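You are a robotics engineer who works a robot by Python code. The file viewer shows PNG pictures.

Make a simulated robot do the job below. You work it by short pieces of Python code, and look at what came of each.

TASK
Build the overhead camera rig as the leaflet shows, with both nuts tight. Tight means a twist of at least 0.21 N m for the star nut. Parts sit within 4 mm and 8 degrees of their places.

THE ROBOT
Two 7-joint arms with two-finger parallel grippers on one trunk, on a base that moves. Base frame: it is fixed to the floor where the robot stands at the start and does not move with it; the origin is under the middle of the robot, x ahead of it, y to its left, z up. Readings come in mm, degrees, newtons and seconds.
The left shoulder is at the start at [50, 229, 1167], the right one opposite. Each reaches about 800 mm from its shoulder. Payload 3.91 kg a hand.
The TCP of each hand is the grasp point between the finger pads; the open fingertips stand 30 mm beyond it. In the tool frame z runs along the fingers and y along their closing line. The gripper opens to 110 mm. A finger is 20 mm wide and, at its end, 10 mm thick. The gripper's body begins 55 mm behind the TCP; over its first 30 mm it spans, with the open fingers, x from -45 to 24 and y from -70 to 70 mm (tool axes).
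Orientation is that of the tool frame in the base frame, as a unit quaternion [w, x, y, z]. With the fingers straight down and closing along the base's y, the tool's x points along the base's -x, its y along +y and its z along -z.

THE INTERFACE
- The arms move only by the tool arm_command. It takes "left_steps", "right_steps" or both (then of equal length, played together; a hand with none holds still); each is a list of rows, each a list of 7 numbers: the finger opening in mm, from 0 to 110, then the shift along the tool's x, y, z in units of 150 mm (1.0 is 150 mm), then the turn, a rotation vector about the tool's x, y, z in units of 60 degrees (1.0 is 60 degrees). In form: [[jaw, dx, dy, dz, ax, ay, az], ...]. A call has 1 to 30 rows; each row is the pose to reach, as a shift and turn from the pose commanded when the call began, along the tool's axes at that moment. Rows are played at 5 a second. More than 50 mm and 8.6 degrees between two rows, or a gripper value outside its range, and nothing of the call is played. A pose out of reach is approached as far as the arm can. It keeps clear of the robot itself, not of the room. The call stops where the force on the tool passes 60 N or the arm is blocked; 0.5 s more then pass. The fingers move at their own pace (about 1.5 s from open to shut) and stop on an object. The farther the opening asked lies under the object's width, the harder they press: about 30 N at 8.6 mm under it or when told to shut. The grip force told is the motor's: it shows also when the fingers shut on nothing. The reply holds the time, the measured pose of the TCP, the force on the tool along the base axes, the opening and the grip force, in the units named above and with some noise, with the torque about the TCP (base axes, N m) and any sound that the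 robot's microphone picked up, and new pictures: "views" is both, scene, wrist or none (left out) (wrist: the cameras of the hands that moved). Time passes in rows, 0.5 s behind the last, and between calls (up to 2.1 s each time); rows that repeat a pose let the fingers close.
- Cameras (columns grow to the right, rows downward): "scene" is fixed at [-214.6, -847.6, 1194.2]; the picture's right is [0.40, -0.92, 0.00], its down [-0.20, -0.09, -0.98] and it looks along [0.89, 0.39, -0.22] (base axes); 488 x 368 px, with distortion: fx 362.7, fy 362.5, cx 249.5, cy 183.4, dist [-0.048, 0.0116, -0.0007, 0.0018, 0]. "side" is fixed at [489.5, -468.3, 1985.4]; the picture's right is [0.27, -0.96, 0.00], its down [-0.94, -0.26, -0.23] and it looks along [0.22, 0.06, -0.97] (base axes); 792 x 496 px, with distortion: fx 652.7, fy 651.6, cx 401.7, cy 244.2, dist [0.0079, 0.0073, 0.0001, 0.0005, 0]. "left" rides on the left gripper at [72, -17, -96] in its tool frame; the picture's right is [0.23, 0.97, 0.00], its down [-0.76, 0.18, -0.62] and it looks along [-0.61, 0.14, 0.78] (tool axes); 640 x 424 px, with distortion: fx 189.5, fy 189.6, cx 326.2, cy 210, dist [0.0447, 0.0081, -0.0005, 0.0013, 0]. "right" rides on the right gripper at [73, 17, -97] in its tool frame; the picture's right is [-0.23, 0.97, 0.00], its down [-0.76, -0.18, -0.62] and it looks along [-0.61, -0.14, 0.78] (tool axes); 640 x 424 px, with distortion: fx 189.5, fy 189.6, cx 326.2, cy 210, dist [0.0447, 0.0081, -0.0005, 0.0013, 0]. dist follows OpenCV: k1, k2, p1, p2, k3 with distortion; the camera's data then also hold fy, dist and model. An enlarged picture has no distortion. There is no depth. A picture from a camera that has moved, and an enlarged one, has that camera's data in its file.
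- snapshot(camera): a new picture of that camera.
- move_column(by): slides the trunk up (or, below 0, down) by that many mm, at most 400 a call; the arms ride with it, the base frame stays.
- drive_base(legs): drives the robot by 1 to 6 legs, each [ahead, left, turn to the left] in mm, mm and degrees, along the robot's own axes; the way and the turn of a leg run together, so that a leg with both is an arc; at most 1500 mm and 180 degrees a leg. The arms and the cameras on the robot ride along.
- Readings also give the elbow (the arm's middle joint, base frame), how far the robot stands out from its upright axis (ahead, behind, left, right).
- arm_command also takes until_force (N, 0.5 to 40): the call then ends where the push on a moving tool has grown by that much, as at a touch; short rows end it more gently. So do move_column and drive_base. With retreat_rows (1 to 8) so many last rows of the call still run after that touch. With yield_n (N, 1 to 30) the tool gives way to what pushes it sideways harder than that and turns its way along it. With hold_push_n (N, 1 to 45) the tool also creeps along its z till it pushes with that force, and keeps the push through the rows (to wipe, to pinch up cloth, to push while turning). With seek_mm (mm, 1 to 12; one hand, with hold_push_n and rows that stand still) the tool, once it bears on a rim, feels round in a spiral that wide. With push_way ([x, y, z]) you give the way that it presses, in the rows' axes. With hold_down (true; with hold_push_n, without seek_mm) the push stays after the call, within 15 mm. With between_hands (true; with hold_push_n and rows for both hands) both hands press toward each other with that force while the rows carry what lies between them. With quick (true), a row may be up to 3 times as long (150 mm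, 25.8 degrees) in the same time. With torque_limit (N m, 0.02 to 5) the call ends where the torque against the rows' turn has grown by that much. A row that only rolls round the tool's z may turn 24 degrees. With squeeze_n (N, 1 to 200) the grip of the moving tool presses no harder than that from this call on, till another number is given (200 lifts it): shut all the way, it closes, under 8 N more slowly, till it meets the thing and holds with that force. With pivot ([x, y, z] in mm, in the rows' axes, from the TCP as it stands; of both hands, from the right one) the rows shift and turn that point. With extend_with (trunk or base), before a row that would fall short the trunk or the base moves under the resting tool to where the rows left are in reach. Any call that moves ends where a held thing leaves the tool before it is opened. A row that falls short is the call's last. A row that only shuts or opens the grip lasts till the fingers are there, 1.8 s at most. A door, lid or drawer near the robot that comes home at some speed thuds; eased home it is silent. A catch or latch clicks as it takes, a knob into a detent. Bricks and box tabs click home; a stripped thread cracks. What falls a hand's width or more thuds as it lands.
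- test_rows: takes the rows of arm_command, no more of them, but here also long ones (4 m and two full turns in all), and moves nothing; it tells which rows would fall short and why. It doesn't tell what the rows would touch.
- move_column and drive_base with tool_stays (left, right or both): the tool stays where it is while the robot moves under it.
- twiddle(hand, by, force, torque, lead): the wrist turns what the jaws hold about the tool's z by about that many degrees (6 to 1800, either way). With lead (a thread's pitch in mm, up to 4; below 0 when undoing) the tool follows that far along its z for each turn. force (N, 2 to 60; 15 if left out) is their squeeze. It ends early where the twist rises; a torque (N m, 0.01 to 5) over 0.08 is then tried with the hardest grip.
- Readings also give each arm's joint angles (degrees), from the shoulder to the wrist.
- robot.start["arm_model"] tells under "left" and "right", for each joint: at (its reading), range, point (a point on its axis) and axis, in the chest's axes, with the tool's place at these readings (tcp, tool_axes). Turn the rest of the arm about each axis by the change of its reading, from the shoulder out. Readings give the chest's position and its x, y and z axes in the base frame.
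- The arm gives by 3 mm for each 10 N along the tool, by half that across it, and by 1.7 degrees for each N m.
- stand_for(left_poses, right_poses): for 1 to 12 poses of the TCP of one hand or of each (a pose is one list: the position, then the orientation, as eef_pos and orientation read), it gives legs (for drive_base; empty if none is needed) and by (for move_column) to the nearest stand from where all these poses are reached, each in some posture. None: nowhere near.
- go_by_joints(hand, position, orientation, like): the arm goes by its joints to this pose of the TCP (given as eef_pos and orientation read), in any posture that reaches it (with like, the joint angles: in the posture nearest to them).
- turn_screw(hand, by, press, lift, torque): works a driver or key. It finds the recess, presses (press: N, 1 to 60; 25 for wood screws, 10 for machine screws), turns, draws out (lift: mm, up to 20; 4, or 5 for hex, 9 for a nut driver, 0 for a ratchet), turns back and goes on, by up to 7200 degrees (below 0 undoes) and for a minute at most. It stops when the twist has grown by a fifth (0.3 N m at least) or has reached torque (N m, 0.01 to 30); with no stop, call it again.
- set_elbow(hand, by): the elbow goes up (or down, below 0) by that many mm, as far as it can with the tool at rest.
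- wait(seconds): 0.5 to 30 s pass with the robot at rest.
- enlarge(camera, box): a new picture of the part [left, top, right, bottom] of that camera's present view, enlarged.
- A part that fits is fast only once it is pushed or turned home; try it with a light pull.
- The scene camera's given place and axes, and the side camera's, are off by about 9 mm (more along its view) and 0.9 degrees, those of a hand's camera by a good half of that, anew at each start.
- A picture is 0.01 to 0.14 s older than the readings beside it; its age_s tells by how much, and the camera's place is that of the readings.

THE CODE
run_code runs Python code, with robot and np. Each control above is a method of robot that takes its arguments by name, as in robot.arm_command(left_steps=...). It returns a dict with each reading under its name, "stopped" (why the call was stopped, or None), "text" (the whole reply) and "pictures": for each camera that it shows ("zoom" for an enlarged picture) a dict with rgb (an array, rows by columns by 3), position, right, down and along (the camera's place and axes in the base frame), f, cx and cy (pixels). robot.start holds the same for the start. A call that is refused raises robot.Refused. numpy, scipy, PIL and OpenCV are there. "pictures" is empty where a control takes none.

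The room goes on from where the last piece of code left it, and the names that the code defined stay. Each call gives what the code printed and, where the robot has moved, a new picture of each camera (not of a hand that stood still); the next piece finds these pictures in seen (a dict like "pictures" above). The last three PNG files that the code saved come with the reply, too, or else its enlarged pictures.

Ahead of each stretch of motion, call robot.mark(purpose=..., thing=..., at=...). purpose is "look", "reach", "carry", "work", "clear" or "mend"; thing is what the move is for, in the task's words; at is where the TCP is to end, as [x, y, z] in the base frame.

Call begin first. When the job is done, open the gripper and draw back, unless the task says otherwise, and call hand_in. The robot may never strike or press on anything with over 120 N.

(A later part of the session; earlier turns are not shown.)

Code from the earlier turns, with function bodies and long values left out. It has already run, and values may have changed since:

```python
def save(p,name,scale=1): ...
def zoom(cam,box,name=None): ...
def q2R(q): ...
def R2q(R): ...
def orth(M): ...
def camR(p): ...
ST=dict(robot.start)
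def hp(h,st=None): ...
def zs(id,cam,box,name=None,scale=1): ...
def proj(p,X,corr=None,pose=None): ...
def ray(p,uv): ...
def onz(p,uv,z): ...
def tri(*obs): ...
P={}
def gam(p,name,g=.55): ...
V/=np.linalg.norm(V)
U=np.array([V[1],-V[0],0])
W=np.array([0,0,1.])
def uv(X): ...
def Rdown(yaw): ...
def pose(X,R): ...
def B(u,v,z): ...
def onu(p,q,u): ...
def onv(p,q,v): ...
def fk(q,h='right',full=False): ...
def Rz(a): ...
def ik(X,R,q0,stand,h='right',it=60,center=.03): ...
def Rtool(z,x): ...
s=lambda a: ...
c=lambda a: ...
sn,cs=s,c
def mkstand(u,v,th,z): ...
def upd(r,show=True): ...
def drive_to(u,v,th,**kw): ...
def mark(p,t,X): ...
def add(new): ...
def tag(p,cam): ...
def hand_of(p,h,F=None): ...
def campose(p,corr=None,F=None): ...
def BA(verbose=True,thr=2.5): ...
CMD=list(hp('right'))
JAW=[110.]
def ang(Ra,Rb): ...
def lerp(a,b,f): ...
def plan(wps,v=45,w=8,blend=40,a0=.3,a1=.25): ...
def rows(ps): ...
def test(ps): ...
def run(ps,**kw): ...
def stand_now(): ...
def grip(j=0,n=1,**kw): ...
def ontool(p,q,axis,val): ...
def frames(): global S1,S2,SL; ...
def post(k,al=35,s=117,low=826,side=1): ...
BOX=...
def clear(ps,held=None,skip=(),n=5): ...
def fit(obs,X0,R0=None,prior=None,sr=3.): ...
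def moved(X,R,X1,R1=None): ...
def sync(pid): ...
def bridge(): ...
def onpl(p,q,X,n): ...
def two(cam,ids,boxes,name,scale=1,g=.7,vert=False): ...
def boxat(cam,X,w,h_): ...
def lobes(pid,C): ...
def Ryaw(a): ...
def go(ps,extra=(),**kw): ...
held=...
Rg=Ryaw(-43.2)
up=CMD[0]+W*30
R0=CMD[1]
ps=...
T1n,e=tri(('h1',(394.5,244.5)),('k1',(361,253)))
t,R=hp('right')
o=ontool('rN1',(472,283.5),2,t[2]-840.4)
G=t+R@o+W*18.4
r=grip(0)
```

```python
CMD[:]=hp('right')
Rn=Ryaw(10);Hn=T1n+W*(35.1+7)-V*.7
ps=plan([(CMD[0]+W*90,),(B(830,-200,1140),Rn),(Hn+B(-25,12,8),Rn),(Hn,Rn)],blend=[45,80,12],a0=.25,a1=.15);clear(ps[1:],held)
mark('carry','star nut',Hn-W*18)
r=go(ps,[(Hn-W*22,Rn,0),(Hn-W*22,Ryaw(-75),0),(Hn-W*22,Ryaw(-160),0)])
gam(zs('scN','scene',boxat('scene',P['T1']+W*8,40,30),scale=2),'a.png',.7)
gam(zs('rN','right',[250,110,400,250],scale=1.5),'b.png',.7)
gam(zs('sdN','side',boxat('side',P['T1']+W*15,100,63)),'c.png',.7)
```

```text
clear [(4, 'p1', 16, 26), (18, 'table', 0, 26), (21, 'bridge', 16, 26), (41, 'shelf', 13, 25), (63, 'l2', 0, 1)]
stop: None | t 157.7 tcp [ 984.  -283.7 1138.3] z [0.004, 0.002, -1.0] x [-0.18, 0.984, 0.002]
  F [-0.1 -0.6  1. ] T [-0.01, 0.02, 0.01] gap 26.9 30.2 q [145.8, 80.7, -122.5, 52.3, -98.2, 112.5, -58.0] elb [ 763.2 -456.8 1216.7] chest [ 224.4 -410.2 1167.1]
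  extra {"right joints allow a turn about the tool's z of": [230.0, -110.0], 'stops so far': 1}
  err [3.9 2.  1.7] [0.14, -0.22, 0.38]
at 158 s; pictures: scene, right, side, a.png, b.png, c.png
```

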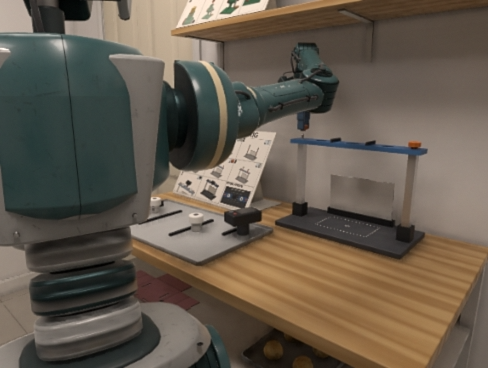

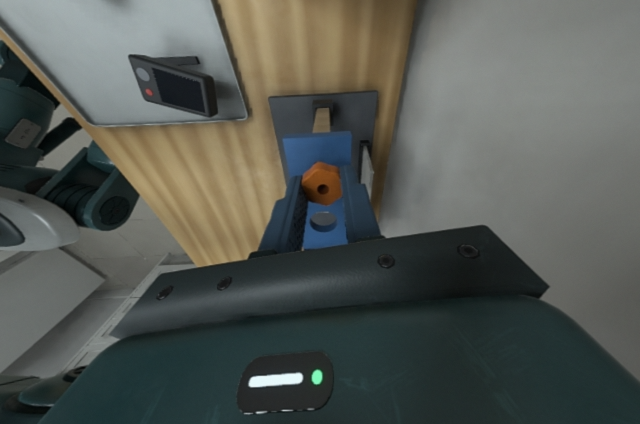

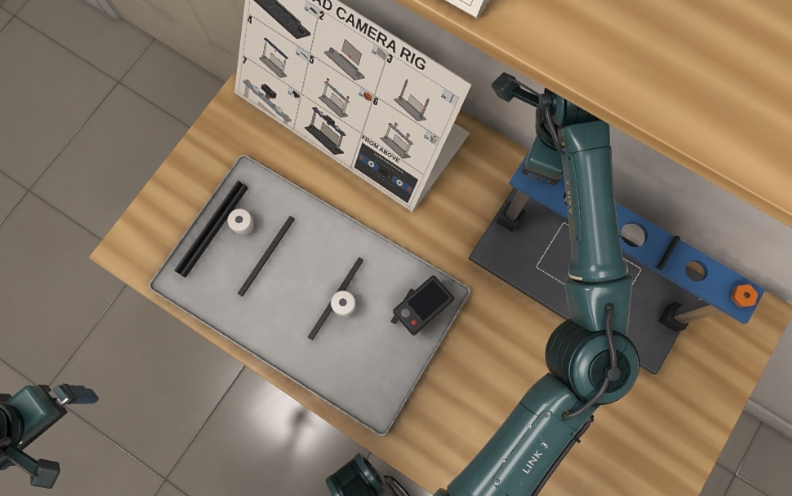

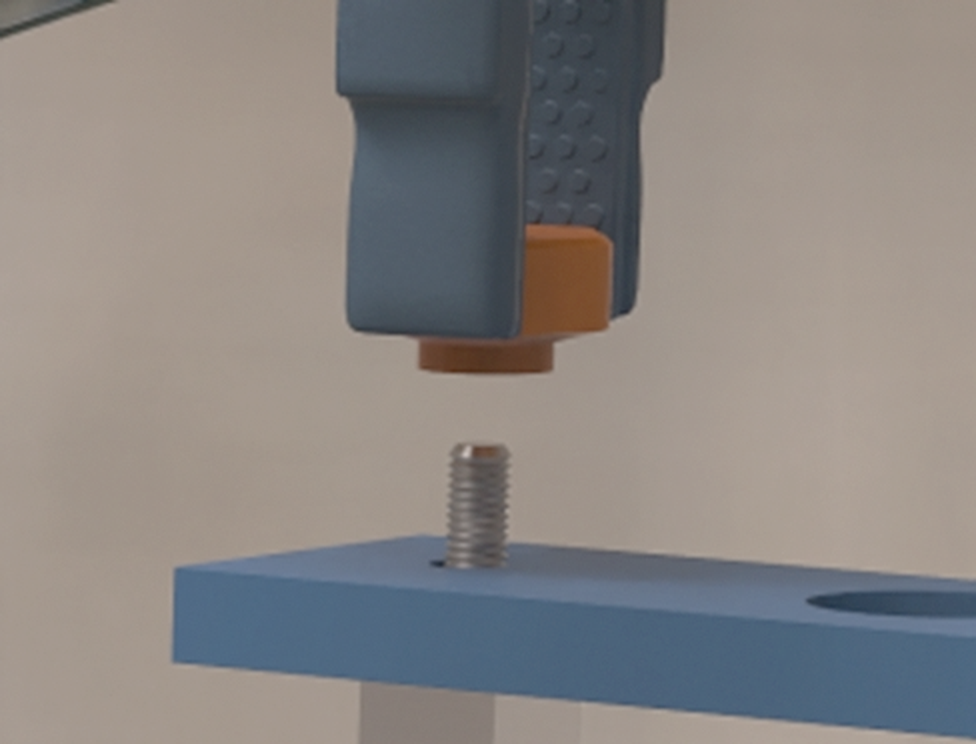

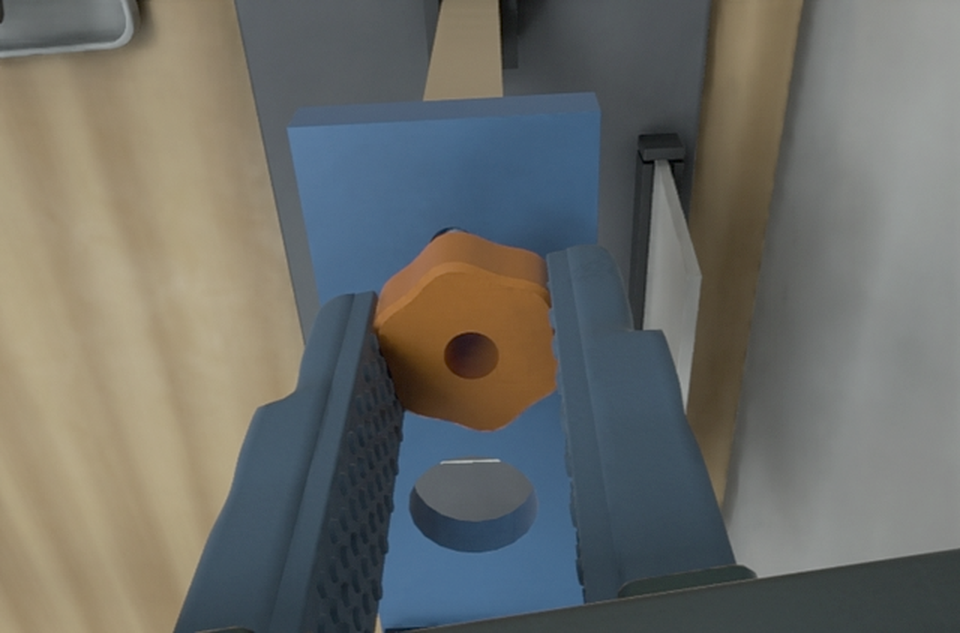

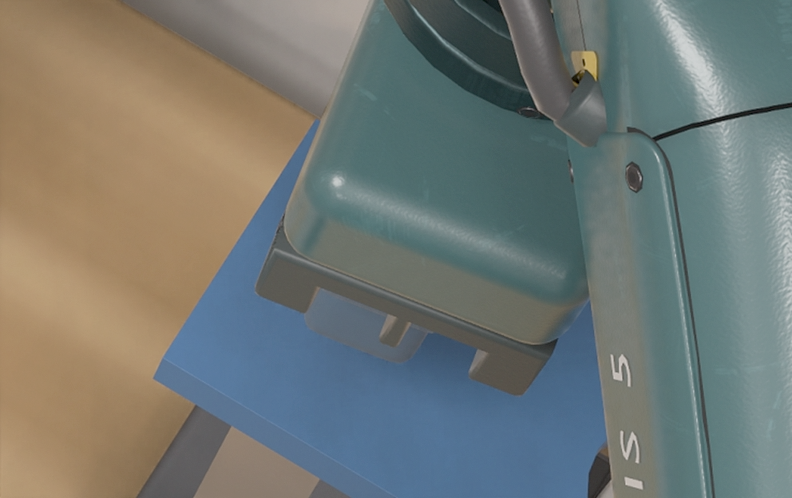

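```python
cn=[onz('h1',q,1079.7) for q in[(179,327),(331,88)]];ch=[onz('rN',q,1079.7) for q in[(288,128),(600,111)]]
print([uv(a-b) for a,b in zip(ch,cn)])
t,Rt=hp('right');o=ontool('rN',(471.5,355.5),2,18.1);print(o)
N=t+Rt@(o+[0,0,16.8])-np.mean(ch,0)+np.mean(cn,0);print('hand cam',uv(N-T1n))
print('scene',uv(onu('scN',(485.5,370.5),N@U)-T1n),'stud',uv(onu('scN',(480.5,444),T1n@U)-T1n))
```

```text
[array([1.4, 0.4, 0. ]), array([0.7, 0.5, 0. ])]
[ 1.1 -0.1 18.1]
hand cam [2.8 2.  8.9]
scene [2.8 1.3 8.9] stud [ 0.  -0.1  0. ]
at 158 s; pictures: none, as the robot has not moved
```

```python
p1=CMD[0]+B(-2.8,-1.4,0)
r=run(plan([(p1-W*3,),(p1-W*22,)],v=2.2,blend=2,a0=1,a1=.5),until_force=3)
gam(zs('scN','scene',boxat('scene',P['T1']+W*8,40,30),scale=2),'a.png',.7)
gam(zs('rN','right',[250,110,400,250],scale=1.5),'b.png',.7)
```

```text
stop: stopped in row 12 (right hand): the force on the tool changed by as much as was asked; the commanded pose now lies on the row's line, as far along as the tool got | t 160.7 tcp [ 978.2 -285.3 1119.8] z [0.003, 0.001, -1.0] x [-0.18, 0.984, 0.0]
  F [0.3 0.3 0.7] T [-0.06, 0.05, -0.04] gap 26.9 30.1 q [145.2, 84.0, -122.0, 56.7, -98.9, 111.7, -56.1] elb [ 763.7 -467.5 1200.1] chest [ 224.2 -410.1 1167.1]
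  extra {"right joints allow a turn about the tool's z of": [220.0, -110.0], 'stops so far': 1, 'stopped in row 12 (right hand)': "the force on the tool changed by as much as was asked; the commanded pose now lies on the row's line, as far along as the tool got"}
  err [-3.  -0.2  3.5] [-0.1, 0.06, -0.0]
at 161 s; pictures: scene, right, side, a.png, b.png
```

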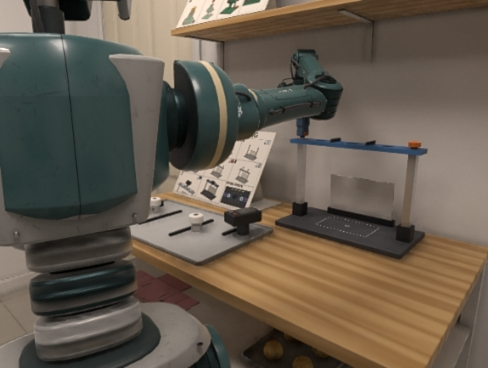

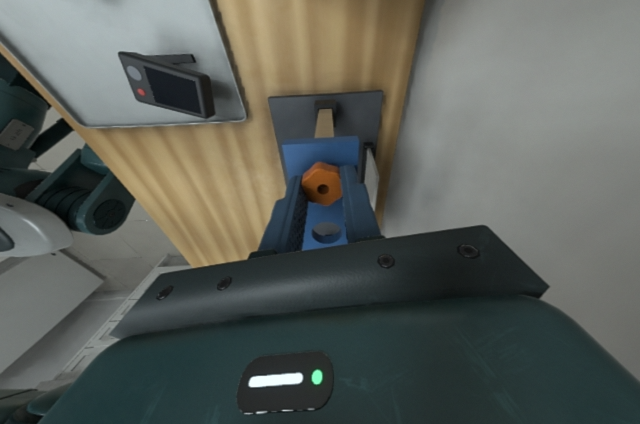

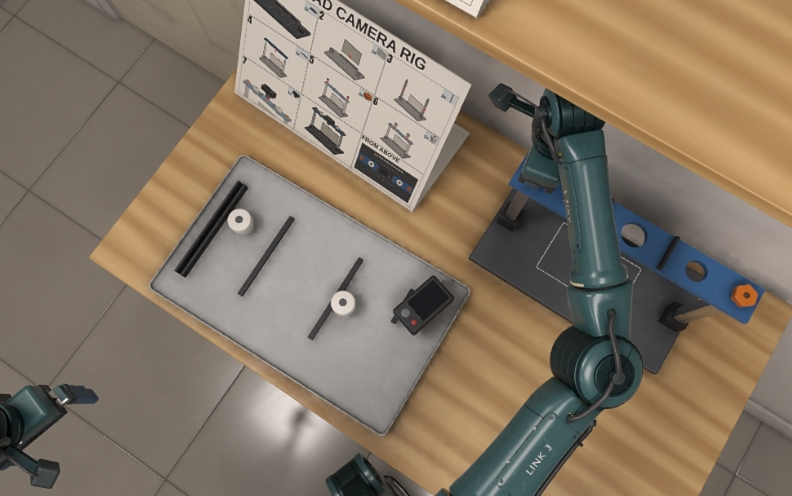

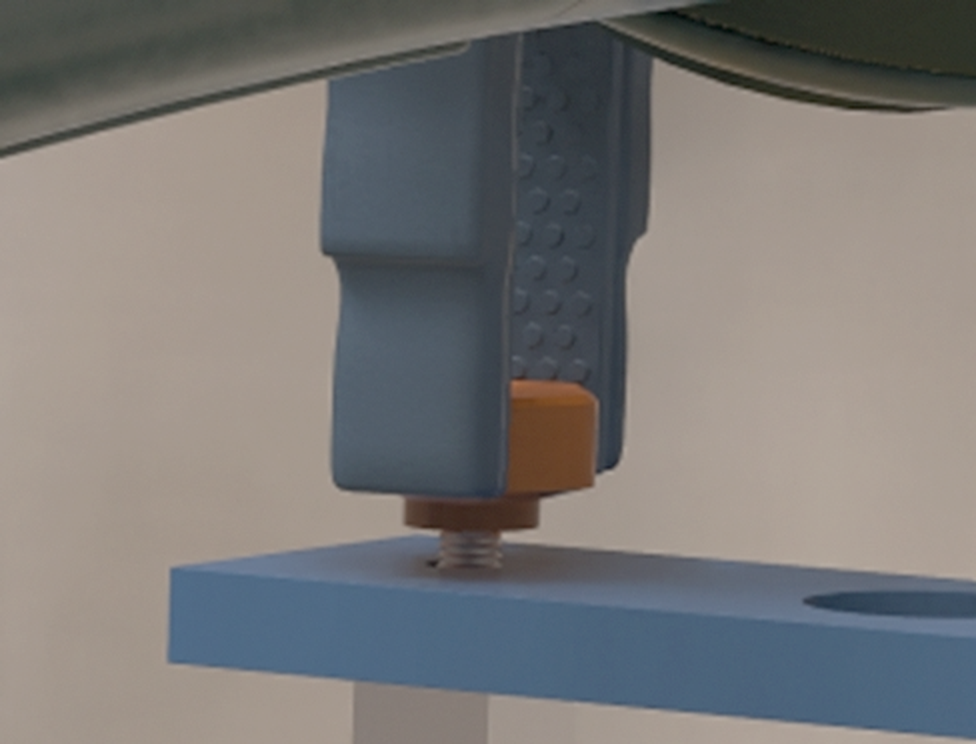

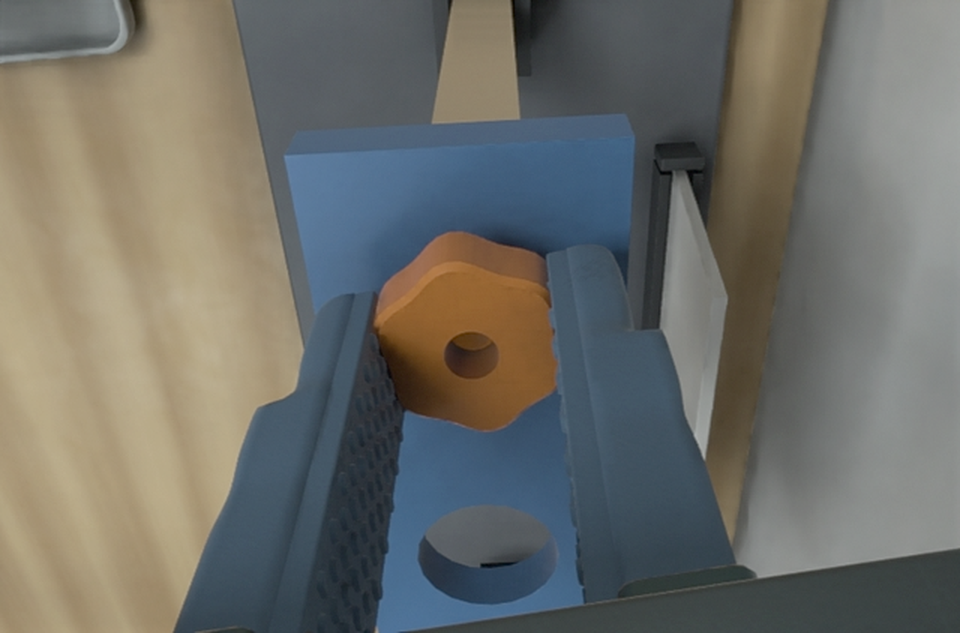

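```python
mark('work','star nut',CMD[0]-W*4.6)
r=upd(robot.twiddle(hand='right',by=1800,force=15,torque=0.3,lead=1.25));CMD[:]=hp('right');JAW[0]=ST['right_finger_gap']
print(r['text'][-200:])
gam(zs('scN','scene',boxat('scene',P['T1']+W*8,40,30),scale=2),'a.png',.7)
gam(zs('rN','right',[250,110,400,250],scale=1.5),'b.png',.7)
two('scene',['L1','L2'],[boxat('scene',P[n]-W*25,32,24) for n in('l1','l2')],'c.png',1.5,g=1)
```

```text
stop: the arm has no room for the strokes | t 204.6 tcp [ 979.1 -285.7 1118.6] z [0.002, -0.003, -1.0] x [-0.539, -0.842, 0.001]
  F [-0.6  0.3  0.1] T [0.03, -0.0, 0.02] gap 27.1 14.1 q [100.5, 84.4, -69.5, 56.4, -107.8, 116.0, 165.5] elb [ 764.6 -458.1 1185.2] chest [ 224.2 -410.1 1167.4]
  extra {'stops so far': 1, 'fingers rolled': 579.0, 'strokes': 9}
[89.7, -458.7, 1167.4]
chest axes: [[0.5405, 0.8413, 0.0], [-0.8413, 0.5405, -0.0001], [0.0, 0.0001, 1.0]]
stops so far: 1
fingers rolled: 579.0
strokes: 9
stopped: the arm has no room for the strokes
at 205 s; pictures: scene, right, side, a.png, b.png, c.png
```

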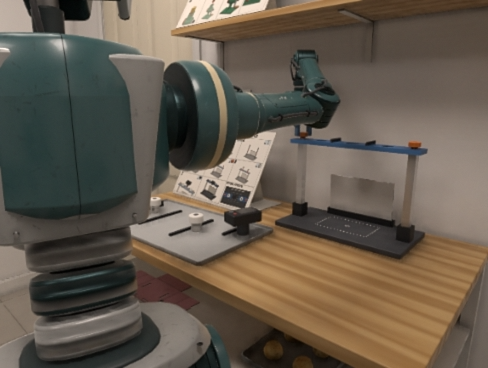

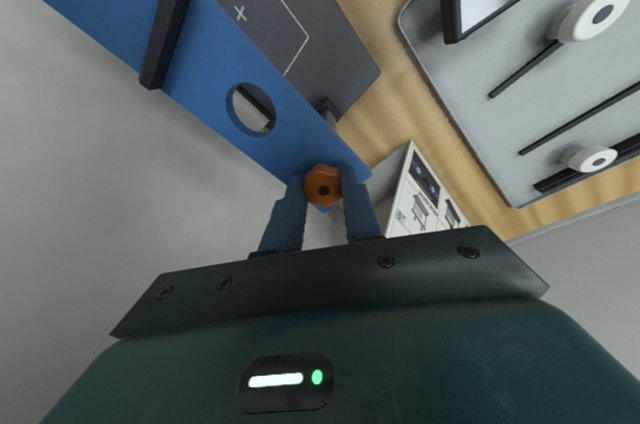

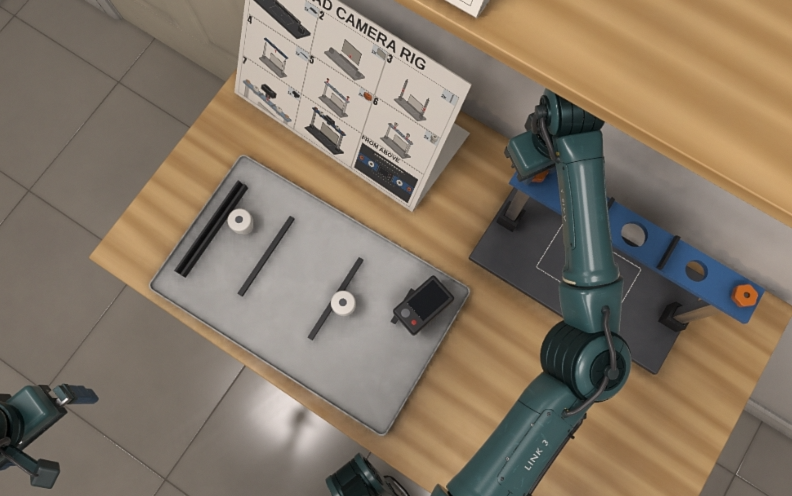

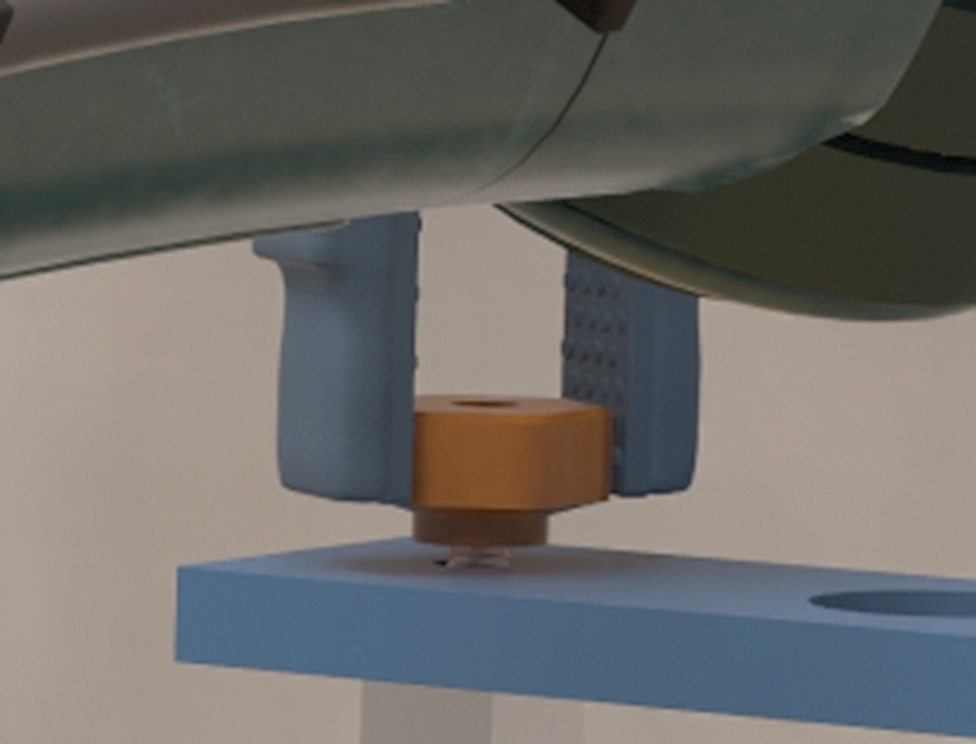

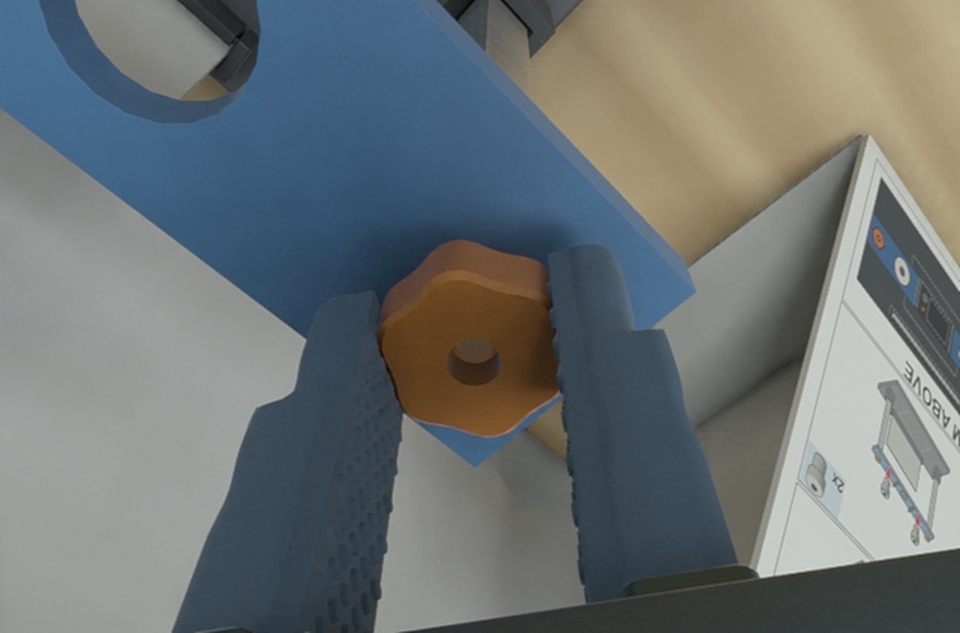

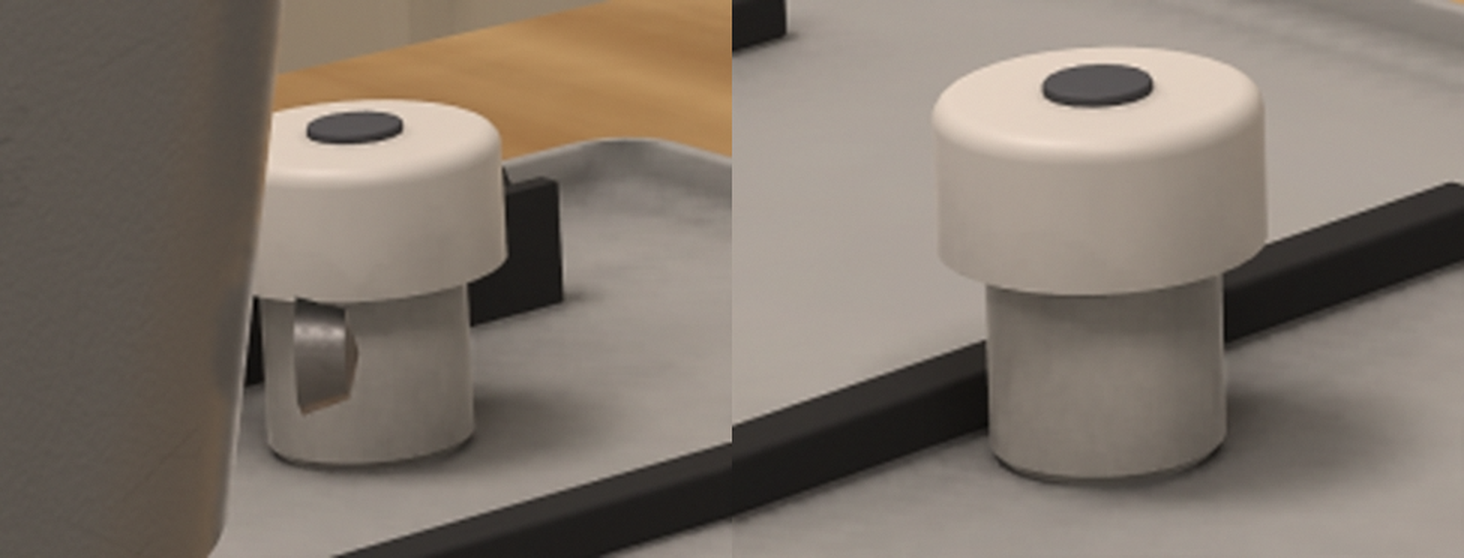

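```python
mark('mend','star nut',CMD[0])
r=grip(43)
r=upd(robot.set_elbow(hand='right',by=130));print(r['text'][-200:])
a0=np.degrees(np.arctan2(-uv(CMD[1][:,0])[0],uv(CMD[1][:,0])[1]));print(a0)
def roll(deg,n,j): return [(CMD[0],CMD[1]@Rz(deg*(i+1)/n),j) for i in range(n)]
test(roll(-240,11,43))
```

```text
stop: None | t 205.1 tcp [ 979.1 -285.9 1118.5] z [0.002, -0.003, -1.0] x [-0.541, -0.841, 0.001]
  F [ 0.9 -0.2 -0.6] T [0.02, 0.02, 0.0] gap 43.3 0.1 q [100.5, 84.4, -69.5, 56.4, -107.8, 116.1, 165.6] elb [ 764.6 -458.1 1185.2] chest [ 224.2 -410.1 1167.4]
  extra {'left_mean force': [0.09, 0.2, -0.05], 'right_mean force': [-0.12, -0.04, 0.0], "right joints allow a turn about the tool's z of": [0.0, -330.0], 'stops so far': 1}
  err [ 0.1 -0.2 -0.1] [0.0, -0.0, -0.15]
stop: None | t 207.2 tcp [ 978.9 -286.  1118.6] z [0.002, -0.003, -1.0] x [-0.541, -0.841, 0.001]
  F [-0.6  0.1  0.9] T [-0.01, -0.0, 0.01] gap 43.3 0.0 q [154.5, 82.9, -134.3, 56.2, -96.1, 110.3, 166.8] elb [ 761.1 -469.8 1206.3] chest [ 222.9 -409.7 1166.6]
  extra {'right hand out of reach, approached as far as the arm can': 'row 1', 'stops so far': 1}
2, -457.3, 57.1]
stands out: [546.0, 295.0, 358.0, 757.0]
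chest position: [88.6, -457.9, 1166.6]
chest axes: [[0.5406, 0.8413, 0.0001], [-0.8413, 0.5406, -0.0001], [-0.0001, 0.0, 1.0]]
stops so far: 1
147.3636515160818
11 rows: right hand would fall short: row 9, 10, 11 (row 9: joint 6, 7 at its end (1 is at the shoulder); short by 1.0 mm and 157.0 degrees; another posture of the arm reaches the last pose; with extend_with the robot looks for a place from which the rows are in reach)
at 207 s; pictures: scene, right, side
```

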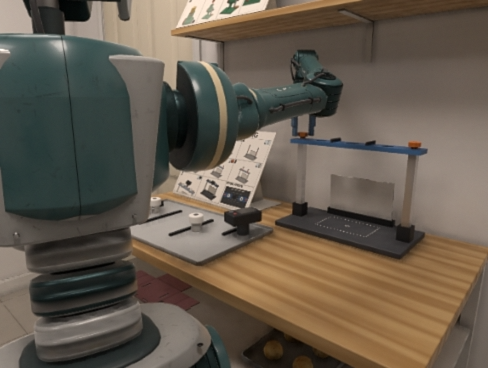

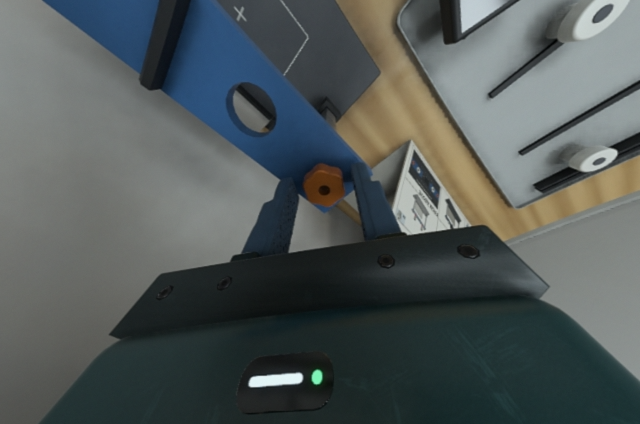

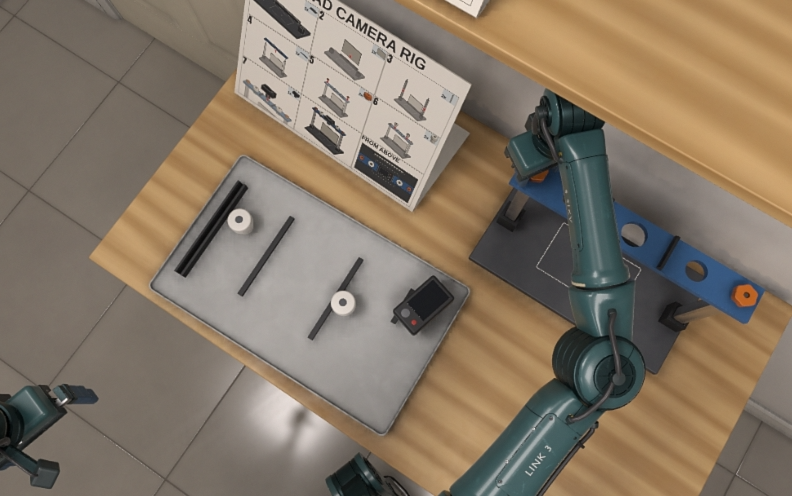

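```python
keep=[CMD[0].copy(),CMD[1].copy()]
r=upd(robot.move_column(by=95,tool_stays='right'));CMD[:]=hp('right');print(uv(CMD[0]-keep[0]))
rr=[[43,0,0,0,0,0,-4*(i+1)/11] for i in range(11)]
print(robot.test_rows(right_steps=rr)['text'])
gam(zs('rN','right',[250,110,400,250],scale=1.5),'b.png',.7)
```

```text
stop: None | t 209.3 tcp [ 978.5 -285.  1118.5] z [0.002, -0.003, -1.0] x [-0.541, -0.841, 0.001]
  F [ 1.1 -0.6  0.3] T [0.0, 0.02, 0.02] gap 43.3 0.1 q [151.6, 91.4, -140.0, 63.3, -96.6, 99.8, 169.5] elb [ 760.9 -485.  1259. ] chest [ 223.6 -410.5 1260.6]
  extra {'stops so far': 1}
[-0.6  0.8 -0.1]
every row is in reach
at 209 s; pictures: scene, left, side, b.png
```

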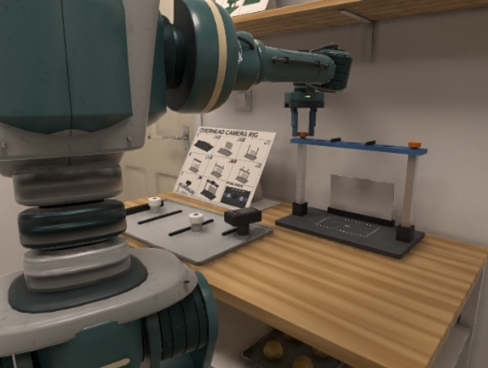

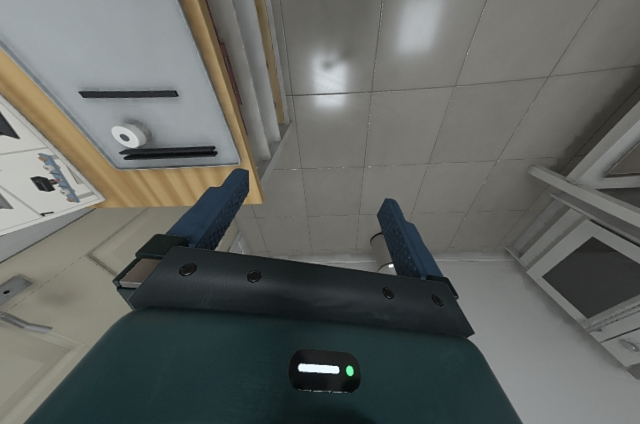

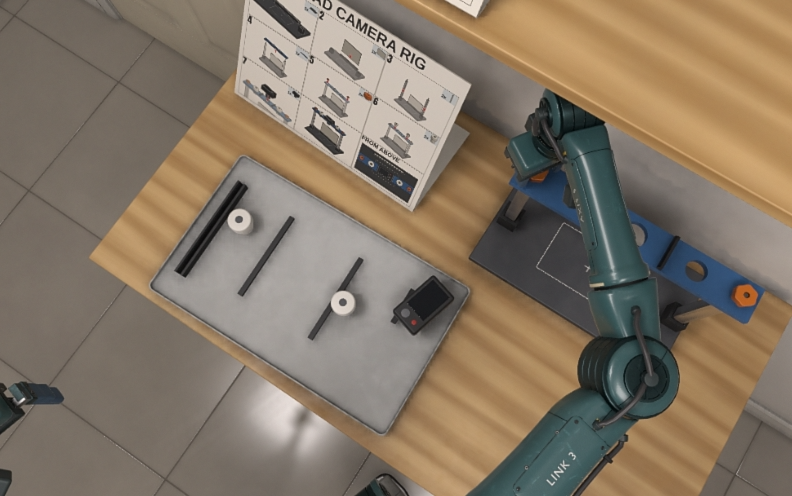

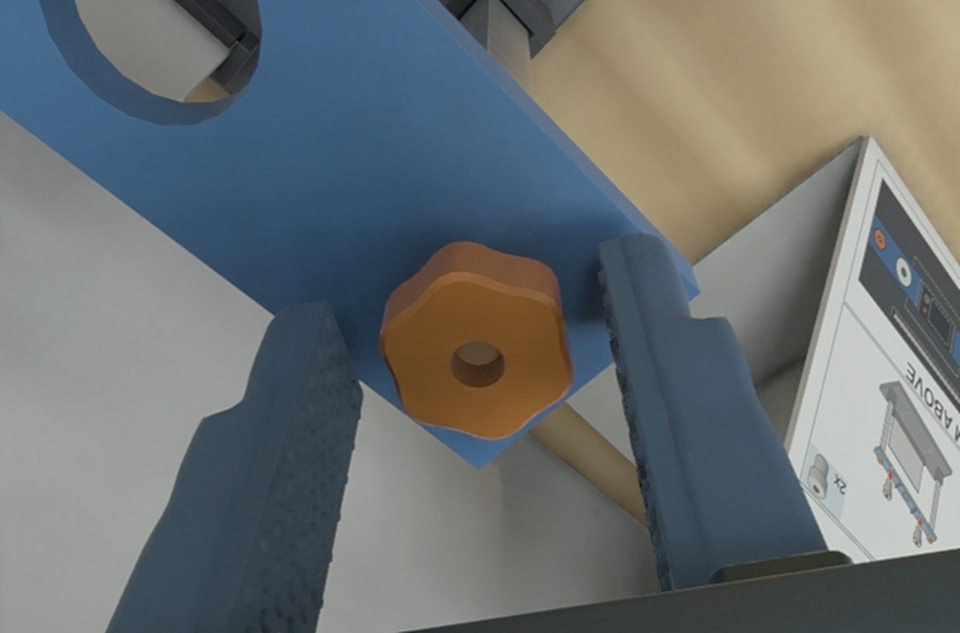

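```python
o=ontool('rN',(478,364),2,CMD[0][2]-1099.5);print(o)
angs=[8]+list(np.linspace(8,240,12)[1:])
rr=[[43,float(o[0]/150),float(o[1]/150),0.5/150,0,0,float(-a/60)] for a in angs]
r=upd(robot.arm_command(right_steps=rr));CMD[:]=hp('right')
gam(zs('rN','right',[250,110,400,250],scale=1.5),'b.png',.7)
```

```text
[-1.2  0.4 19. ]
stop: None | t 212.0 tcp [ 978.7 -285.1 1117.8] z [0.001, -0.003, -1.0] x [-0.463, 0.886, -0.003]
  F [ 1.   0.3 -0.3] T [0.01, 0.0, 0.0] gap 43.3 0.0 q [128.7, 90.8, -118.4, 63.2, -95.3, 99.0, -70.6] elb [ 759.5 -487.9 1260.9] chest [ 223.6 -410.5 1260.6]
  extra {"right joints allow a turn about the tool's z of": [240.0, -100.0], 'stops so far': 1}
at 212 s; pictures: scene, right, side, b.png
```

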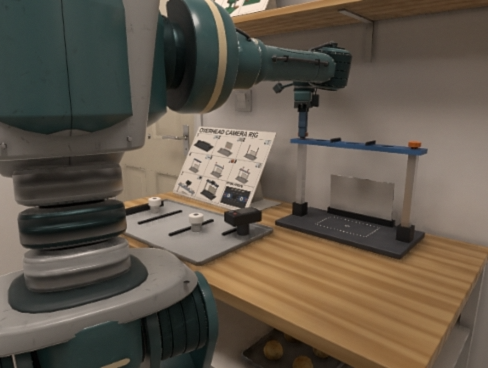

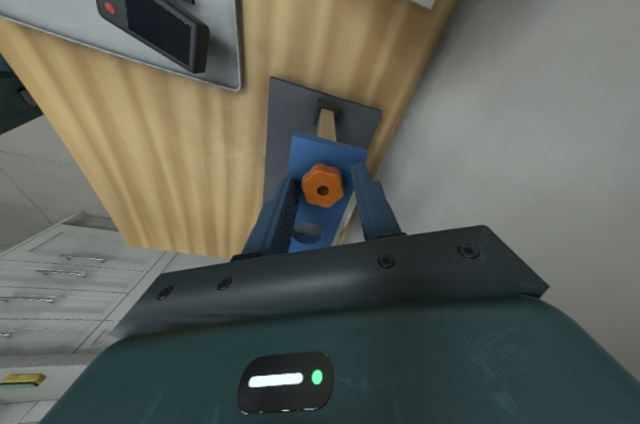

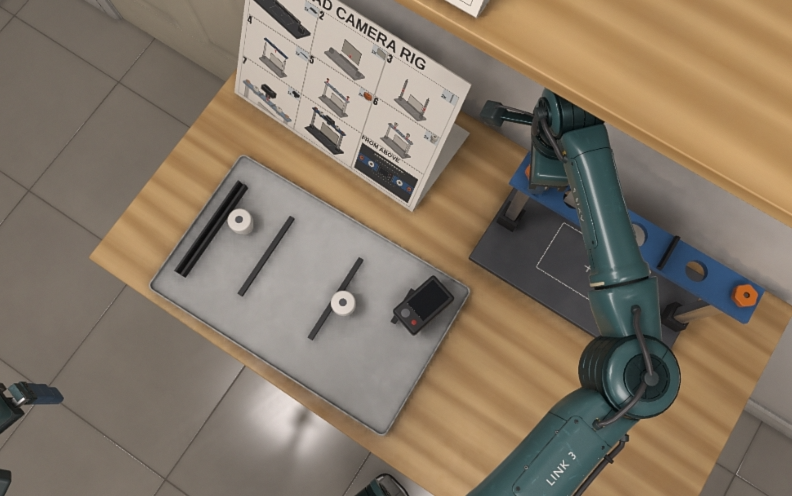

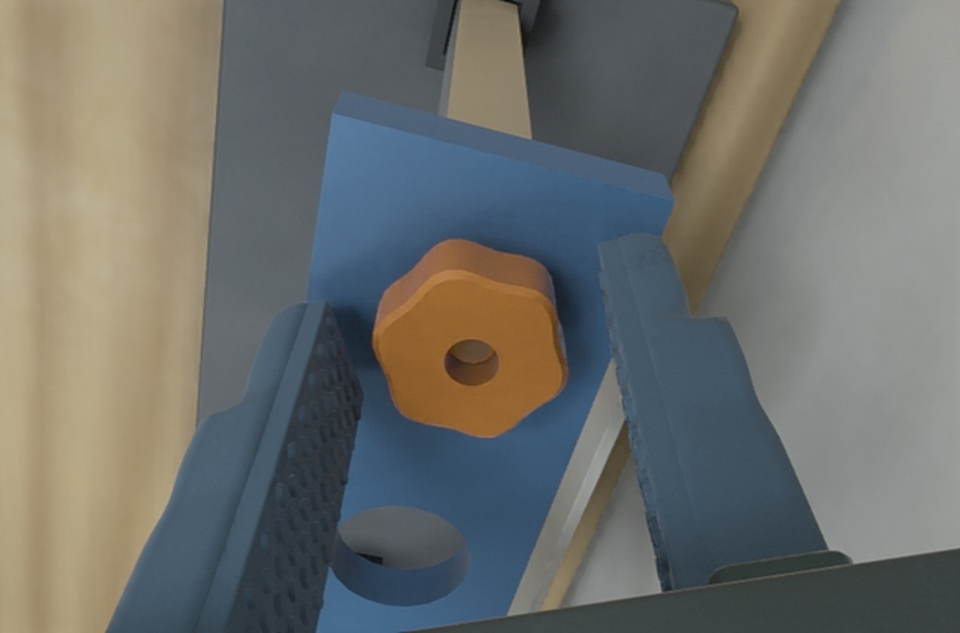

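```python
mark('work','star nut',CMD[0]-W*2.8)
r=upd(robot.twiddle(hand='right',by=1400,force=15,torque=0.3,lead=1.25));CMD[:]=hp('right');JAW[0]=ST['right_finger_gap']
print(r['text'][-200:])
two('scene',['k1','k2'],[boxat('scene',P[n]-W*5,44,33) for n in('T1','T2')],'a.png',1.5)
gam(zs('rN','right',[250,110,400,250],scale=1.5),'b.png',.7)
two('scene',['L1','L2'],[boxat('scene',P[n]-W*25,32,24) for n in('l1','l2')],'c.png',1.5,g=1)
```

```text
stop: the twist at the wrist rose to the torque asked for | t 249.6 tcp [ 978.6 -284.2 1114.9] z [0.001, -0.002, -1.0] x [0.973, 0.233, 0.0]
  F [ 0.  -0.1 -0.3] T [0.01, 0.03, -0.01] gap 42.5 0.0 q [49.9, 91.3, -42.3, 63.3, -92.7, 97.1, 33.7] elb [ 760.1 -488.  1268.9] chest [ 223.7 -410.5 1260.6]
  extra {'left_mean force': [-0.26, 0.2, 0.18], 'right_mean force': [-0.24, -0.03, -0.26], 'stops so far': 1, 'fingers rolled': 864.0, 'strokes': 7}
58.9, 1260.6]
chest axes: [[0.5406, 0.8413, 0.0], [-0.8413, 0.5406, 0.0], [0.0, 0.0, 1.0]]
stops so far: 1
fingers rolled: 864.0
strokes: 7
stopped: the twist at the wrist rose to the torque asked for
at 250 s; pictures: scene, right, side, a.png, b.png, c.png
```

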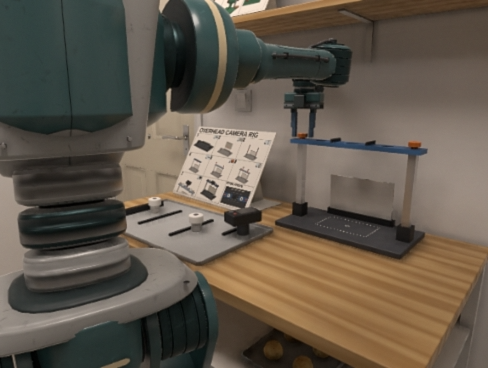

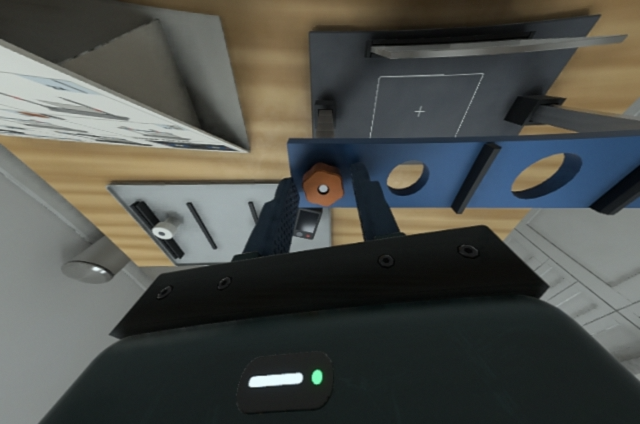

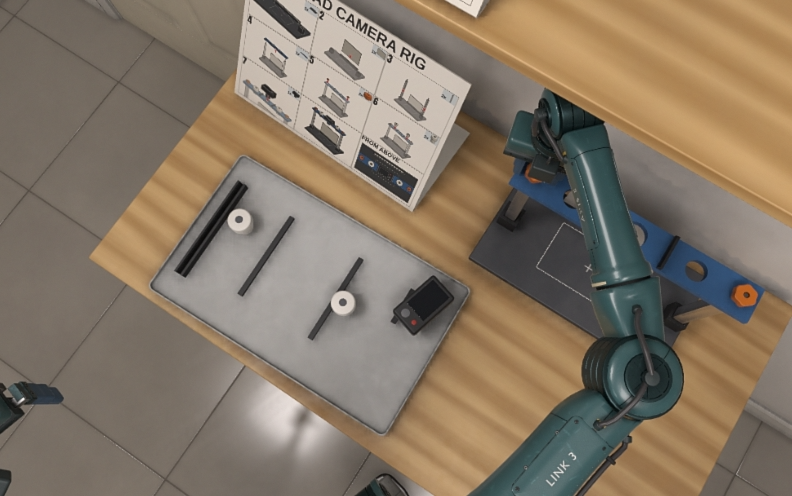

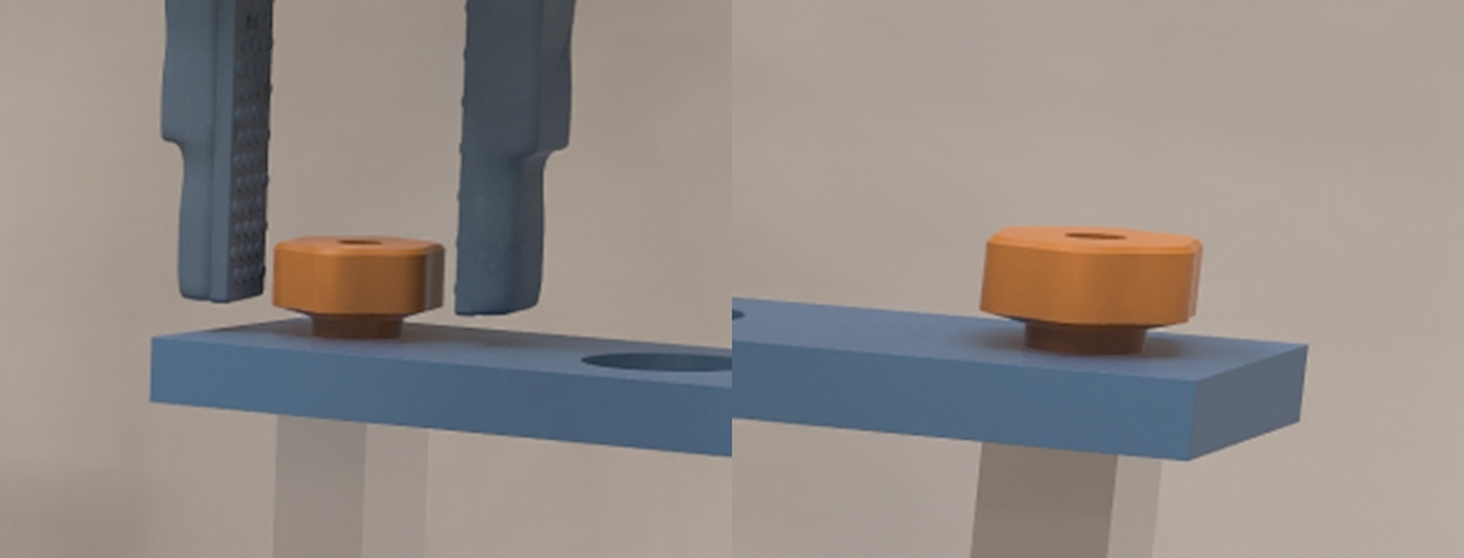

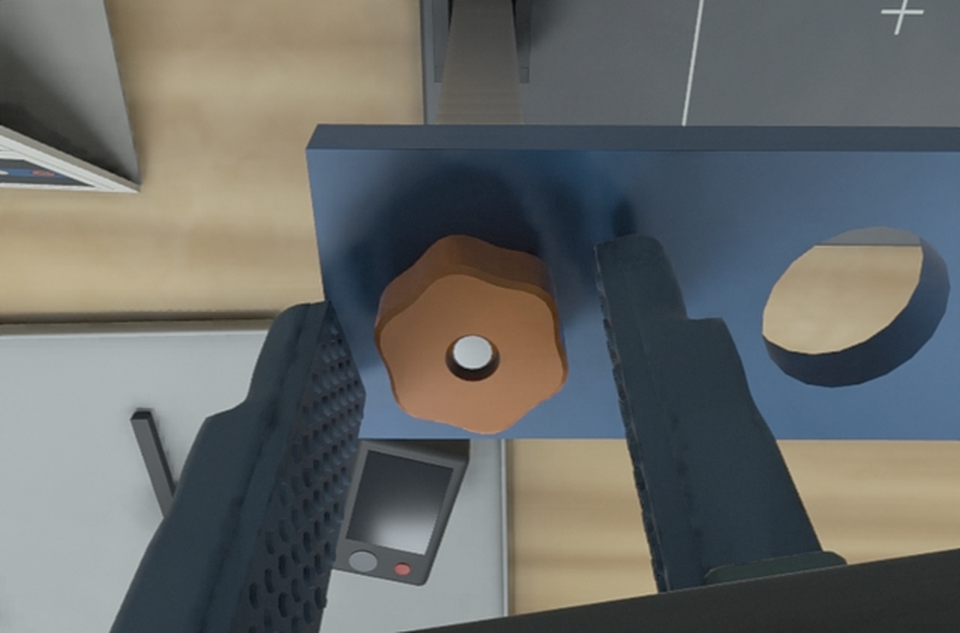

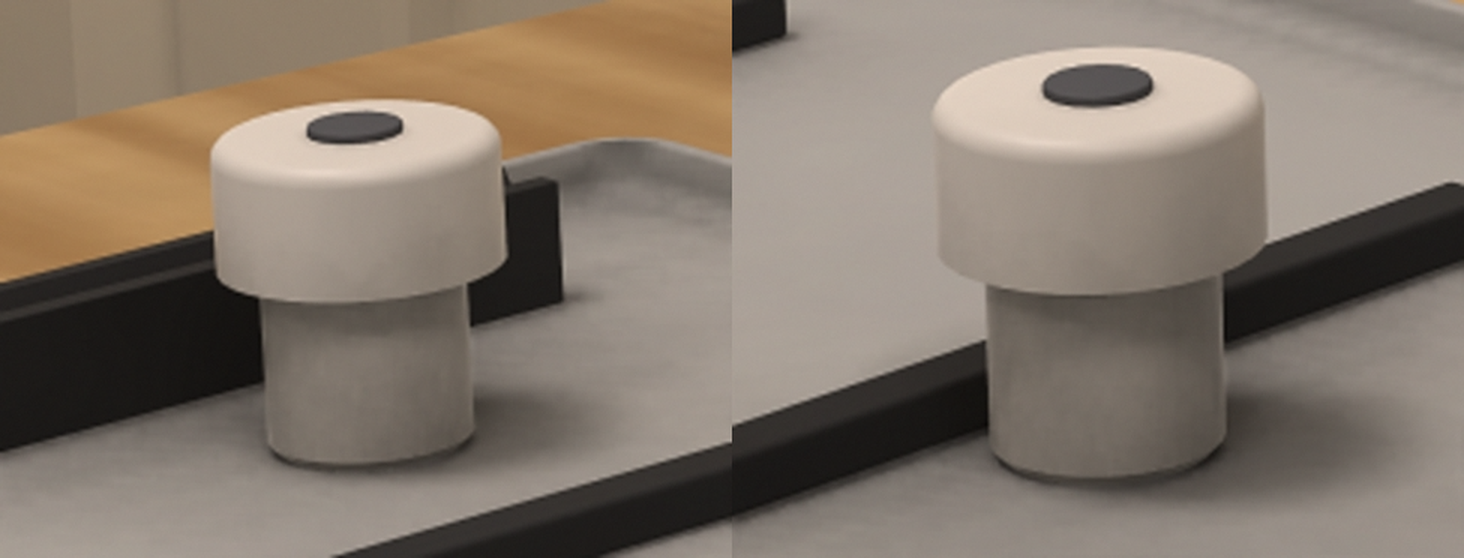

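```python
add([('l1',('L1',355,125)),('l2',('L2',1098-732,82))]);BA(['l1','l2'])
def onaxis(pid,q,C):
    t,d=ray(pid,q);n=C-t;n[2]=0;return t+d*((C-t)@n)/(d@n)
for nm,a,b in(('head',(938,250),(1267,238)),('stem',(988,445),(1227,436))):
    A,B_=[onaxis('L2',(q[0]-732,q[1]),P['l2']) for q in(a,b)];print(nm,np.linalg.norm(A-B_),uv((A+B_)/2))
for q,rx in(((319,208),46),((575,359),57),((838.5,514.5),47.5)):
    print(uv(onz('sdBr',q,1079.7)),np.linalg.norm(onz('sdBr',(q[0]-rx,q[1]),1079.7)-onz('sdBr',(q[0]+rx,q[1]),1079.7)))
BOX['p1']=([963,-302,0],[997,-268,1097])
al=25;Rl=Rtool([0,sn(al),-cs(al)],[0,1,0])
Cc=P['l1'].copy();Cc[2]=863;G=Cc-Rl[:,2]*(885-863)/cs(al);print(uv(G))
up=CMD[0]+W*30;R0=CMD[1]
ps=plan([(up,R0,42),(up+B(-100,40,0),Ryaw(-62),58),(G+W*110+B(10,-40,0),Rl,58),(G+W*28,Rl,58)],blend=[10,70,70],a0=.25,a1=.2);clear(ps[2:])
mark('reach','lamp',G)
r=go(ps,[(G,Rl,58)])
zs('rL','right',[250,100,400,250],'a.png',1.5)
two('side',['H0','H2'],[boxat('side',B(980,v,1080),64,40) for v in(-350,-550)],'b.png',vert=True)
gam(zs('H1','side',boxat('side',B(980,-450,1080),110,80),scale=1.5),'c.png',.7)
```

```text
l1 [-0.   2.1] [-0.   2.1]
l2 [-0.6  3.2] [-0.6  3.2]
cost 81.0 586 [('cNRb', 'rC', [4.5, -1.4])]
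l1 [707.5 115.1 872.3] [0.5 0.4 0.4]
l2 [ 685.9 -122.6  872.3] [0.3 0.3 0.4]
{('right', 75.9): [-0.06, -0.42, 0.04, -0.06, 0.01, 0.02], ('right', 77.6): [-0.24, 1.55, 0.26, 0.06, 0.01, 0.03]}
head 41.715264184895 [ 685.9 -122.7  850.7]
stem 30.476506929719935 [ 685.8 -122.6  824.1]
[ 979.4 -352.3 1079.7] 31.214510615367722
[ 980.  -450.3 1079.7] 38.139415635190005
[ 980.6 -548.5 1079.7] 31.332845037798005
[707.5 104.8 885. ]
clear [(9, 'l1', 14, 0), (18, 'p1', 0, 3), (35, 'bridge', 0, 3), (40, 'shelf', 0, 25), (46, 'table', 14, 0)]
stop: None | t 253.4 tcp [707.3 103.7 913. ] z [0.001, 0.421, -0.907] x [0.001, 0.907, 0.421]
  F [0.5 0.1 0.1] T [0.02, 0.02, -0.04] gap 56.3 0.0 q [52.6, 40.1, -54.9, 63.2, -118.7, 60.2, 0.5] elb [ 691.1 -274.3 1120.6] chest [ 223.7 -410.5 1261. ]
  extra {"right joints allow a turn about the tool's z of": [190.0, -170.0], 'stops so far': 1}
  err [-0.2 -1.1 -0. ] [-0.11, -0.02, -0.08]
at 253 s; pictures: scene, right, side, a.png, b.png, c.png
```

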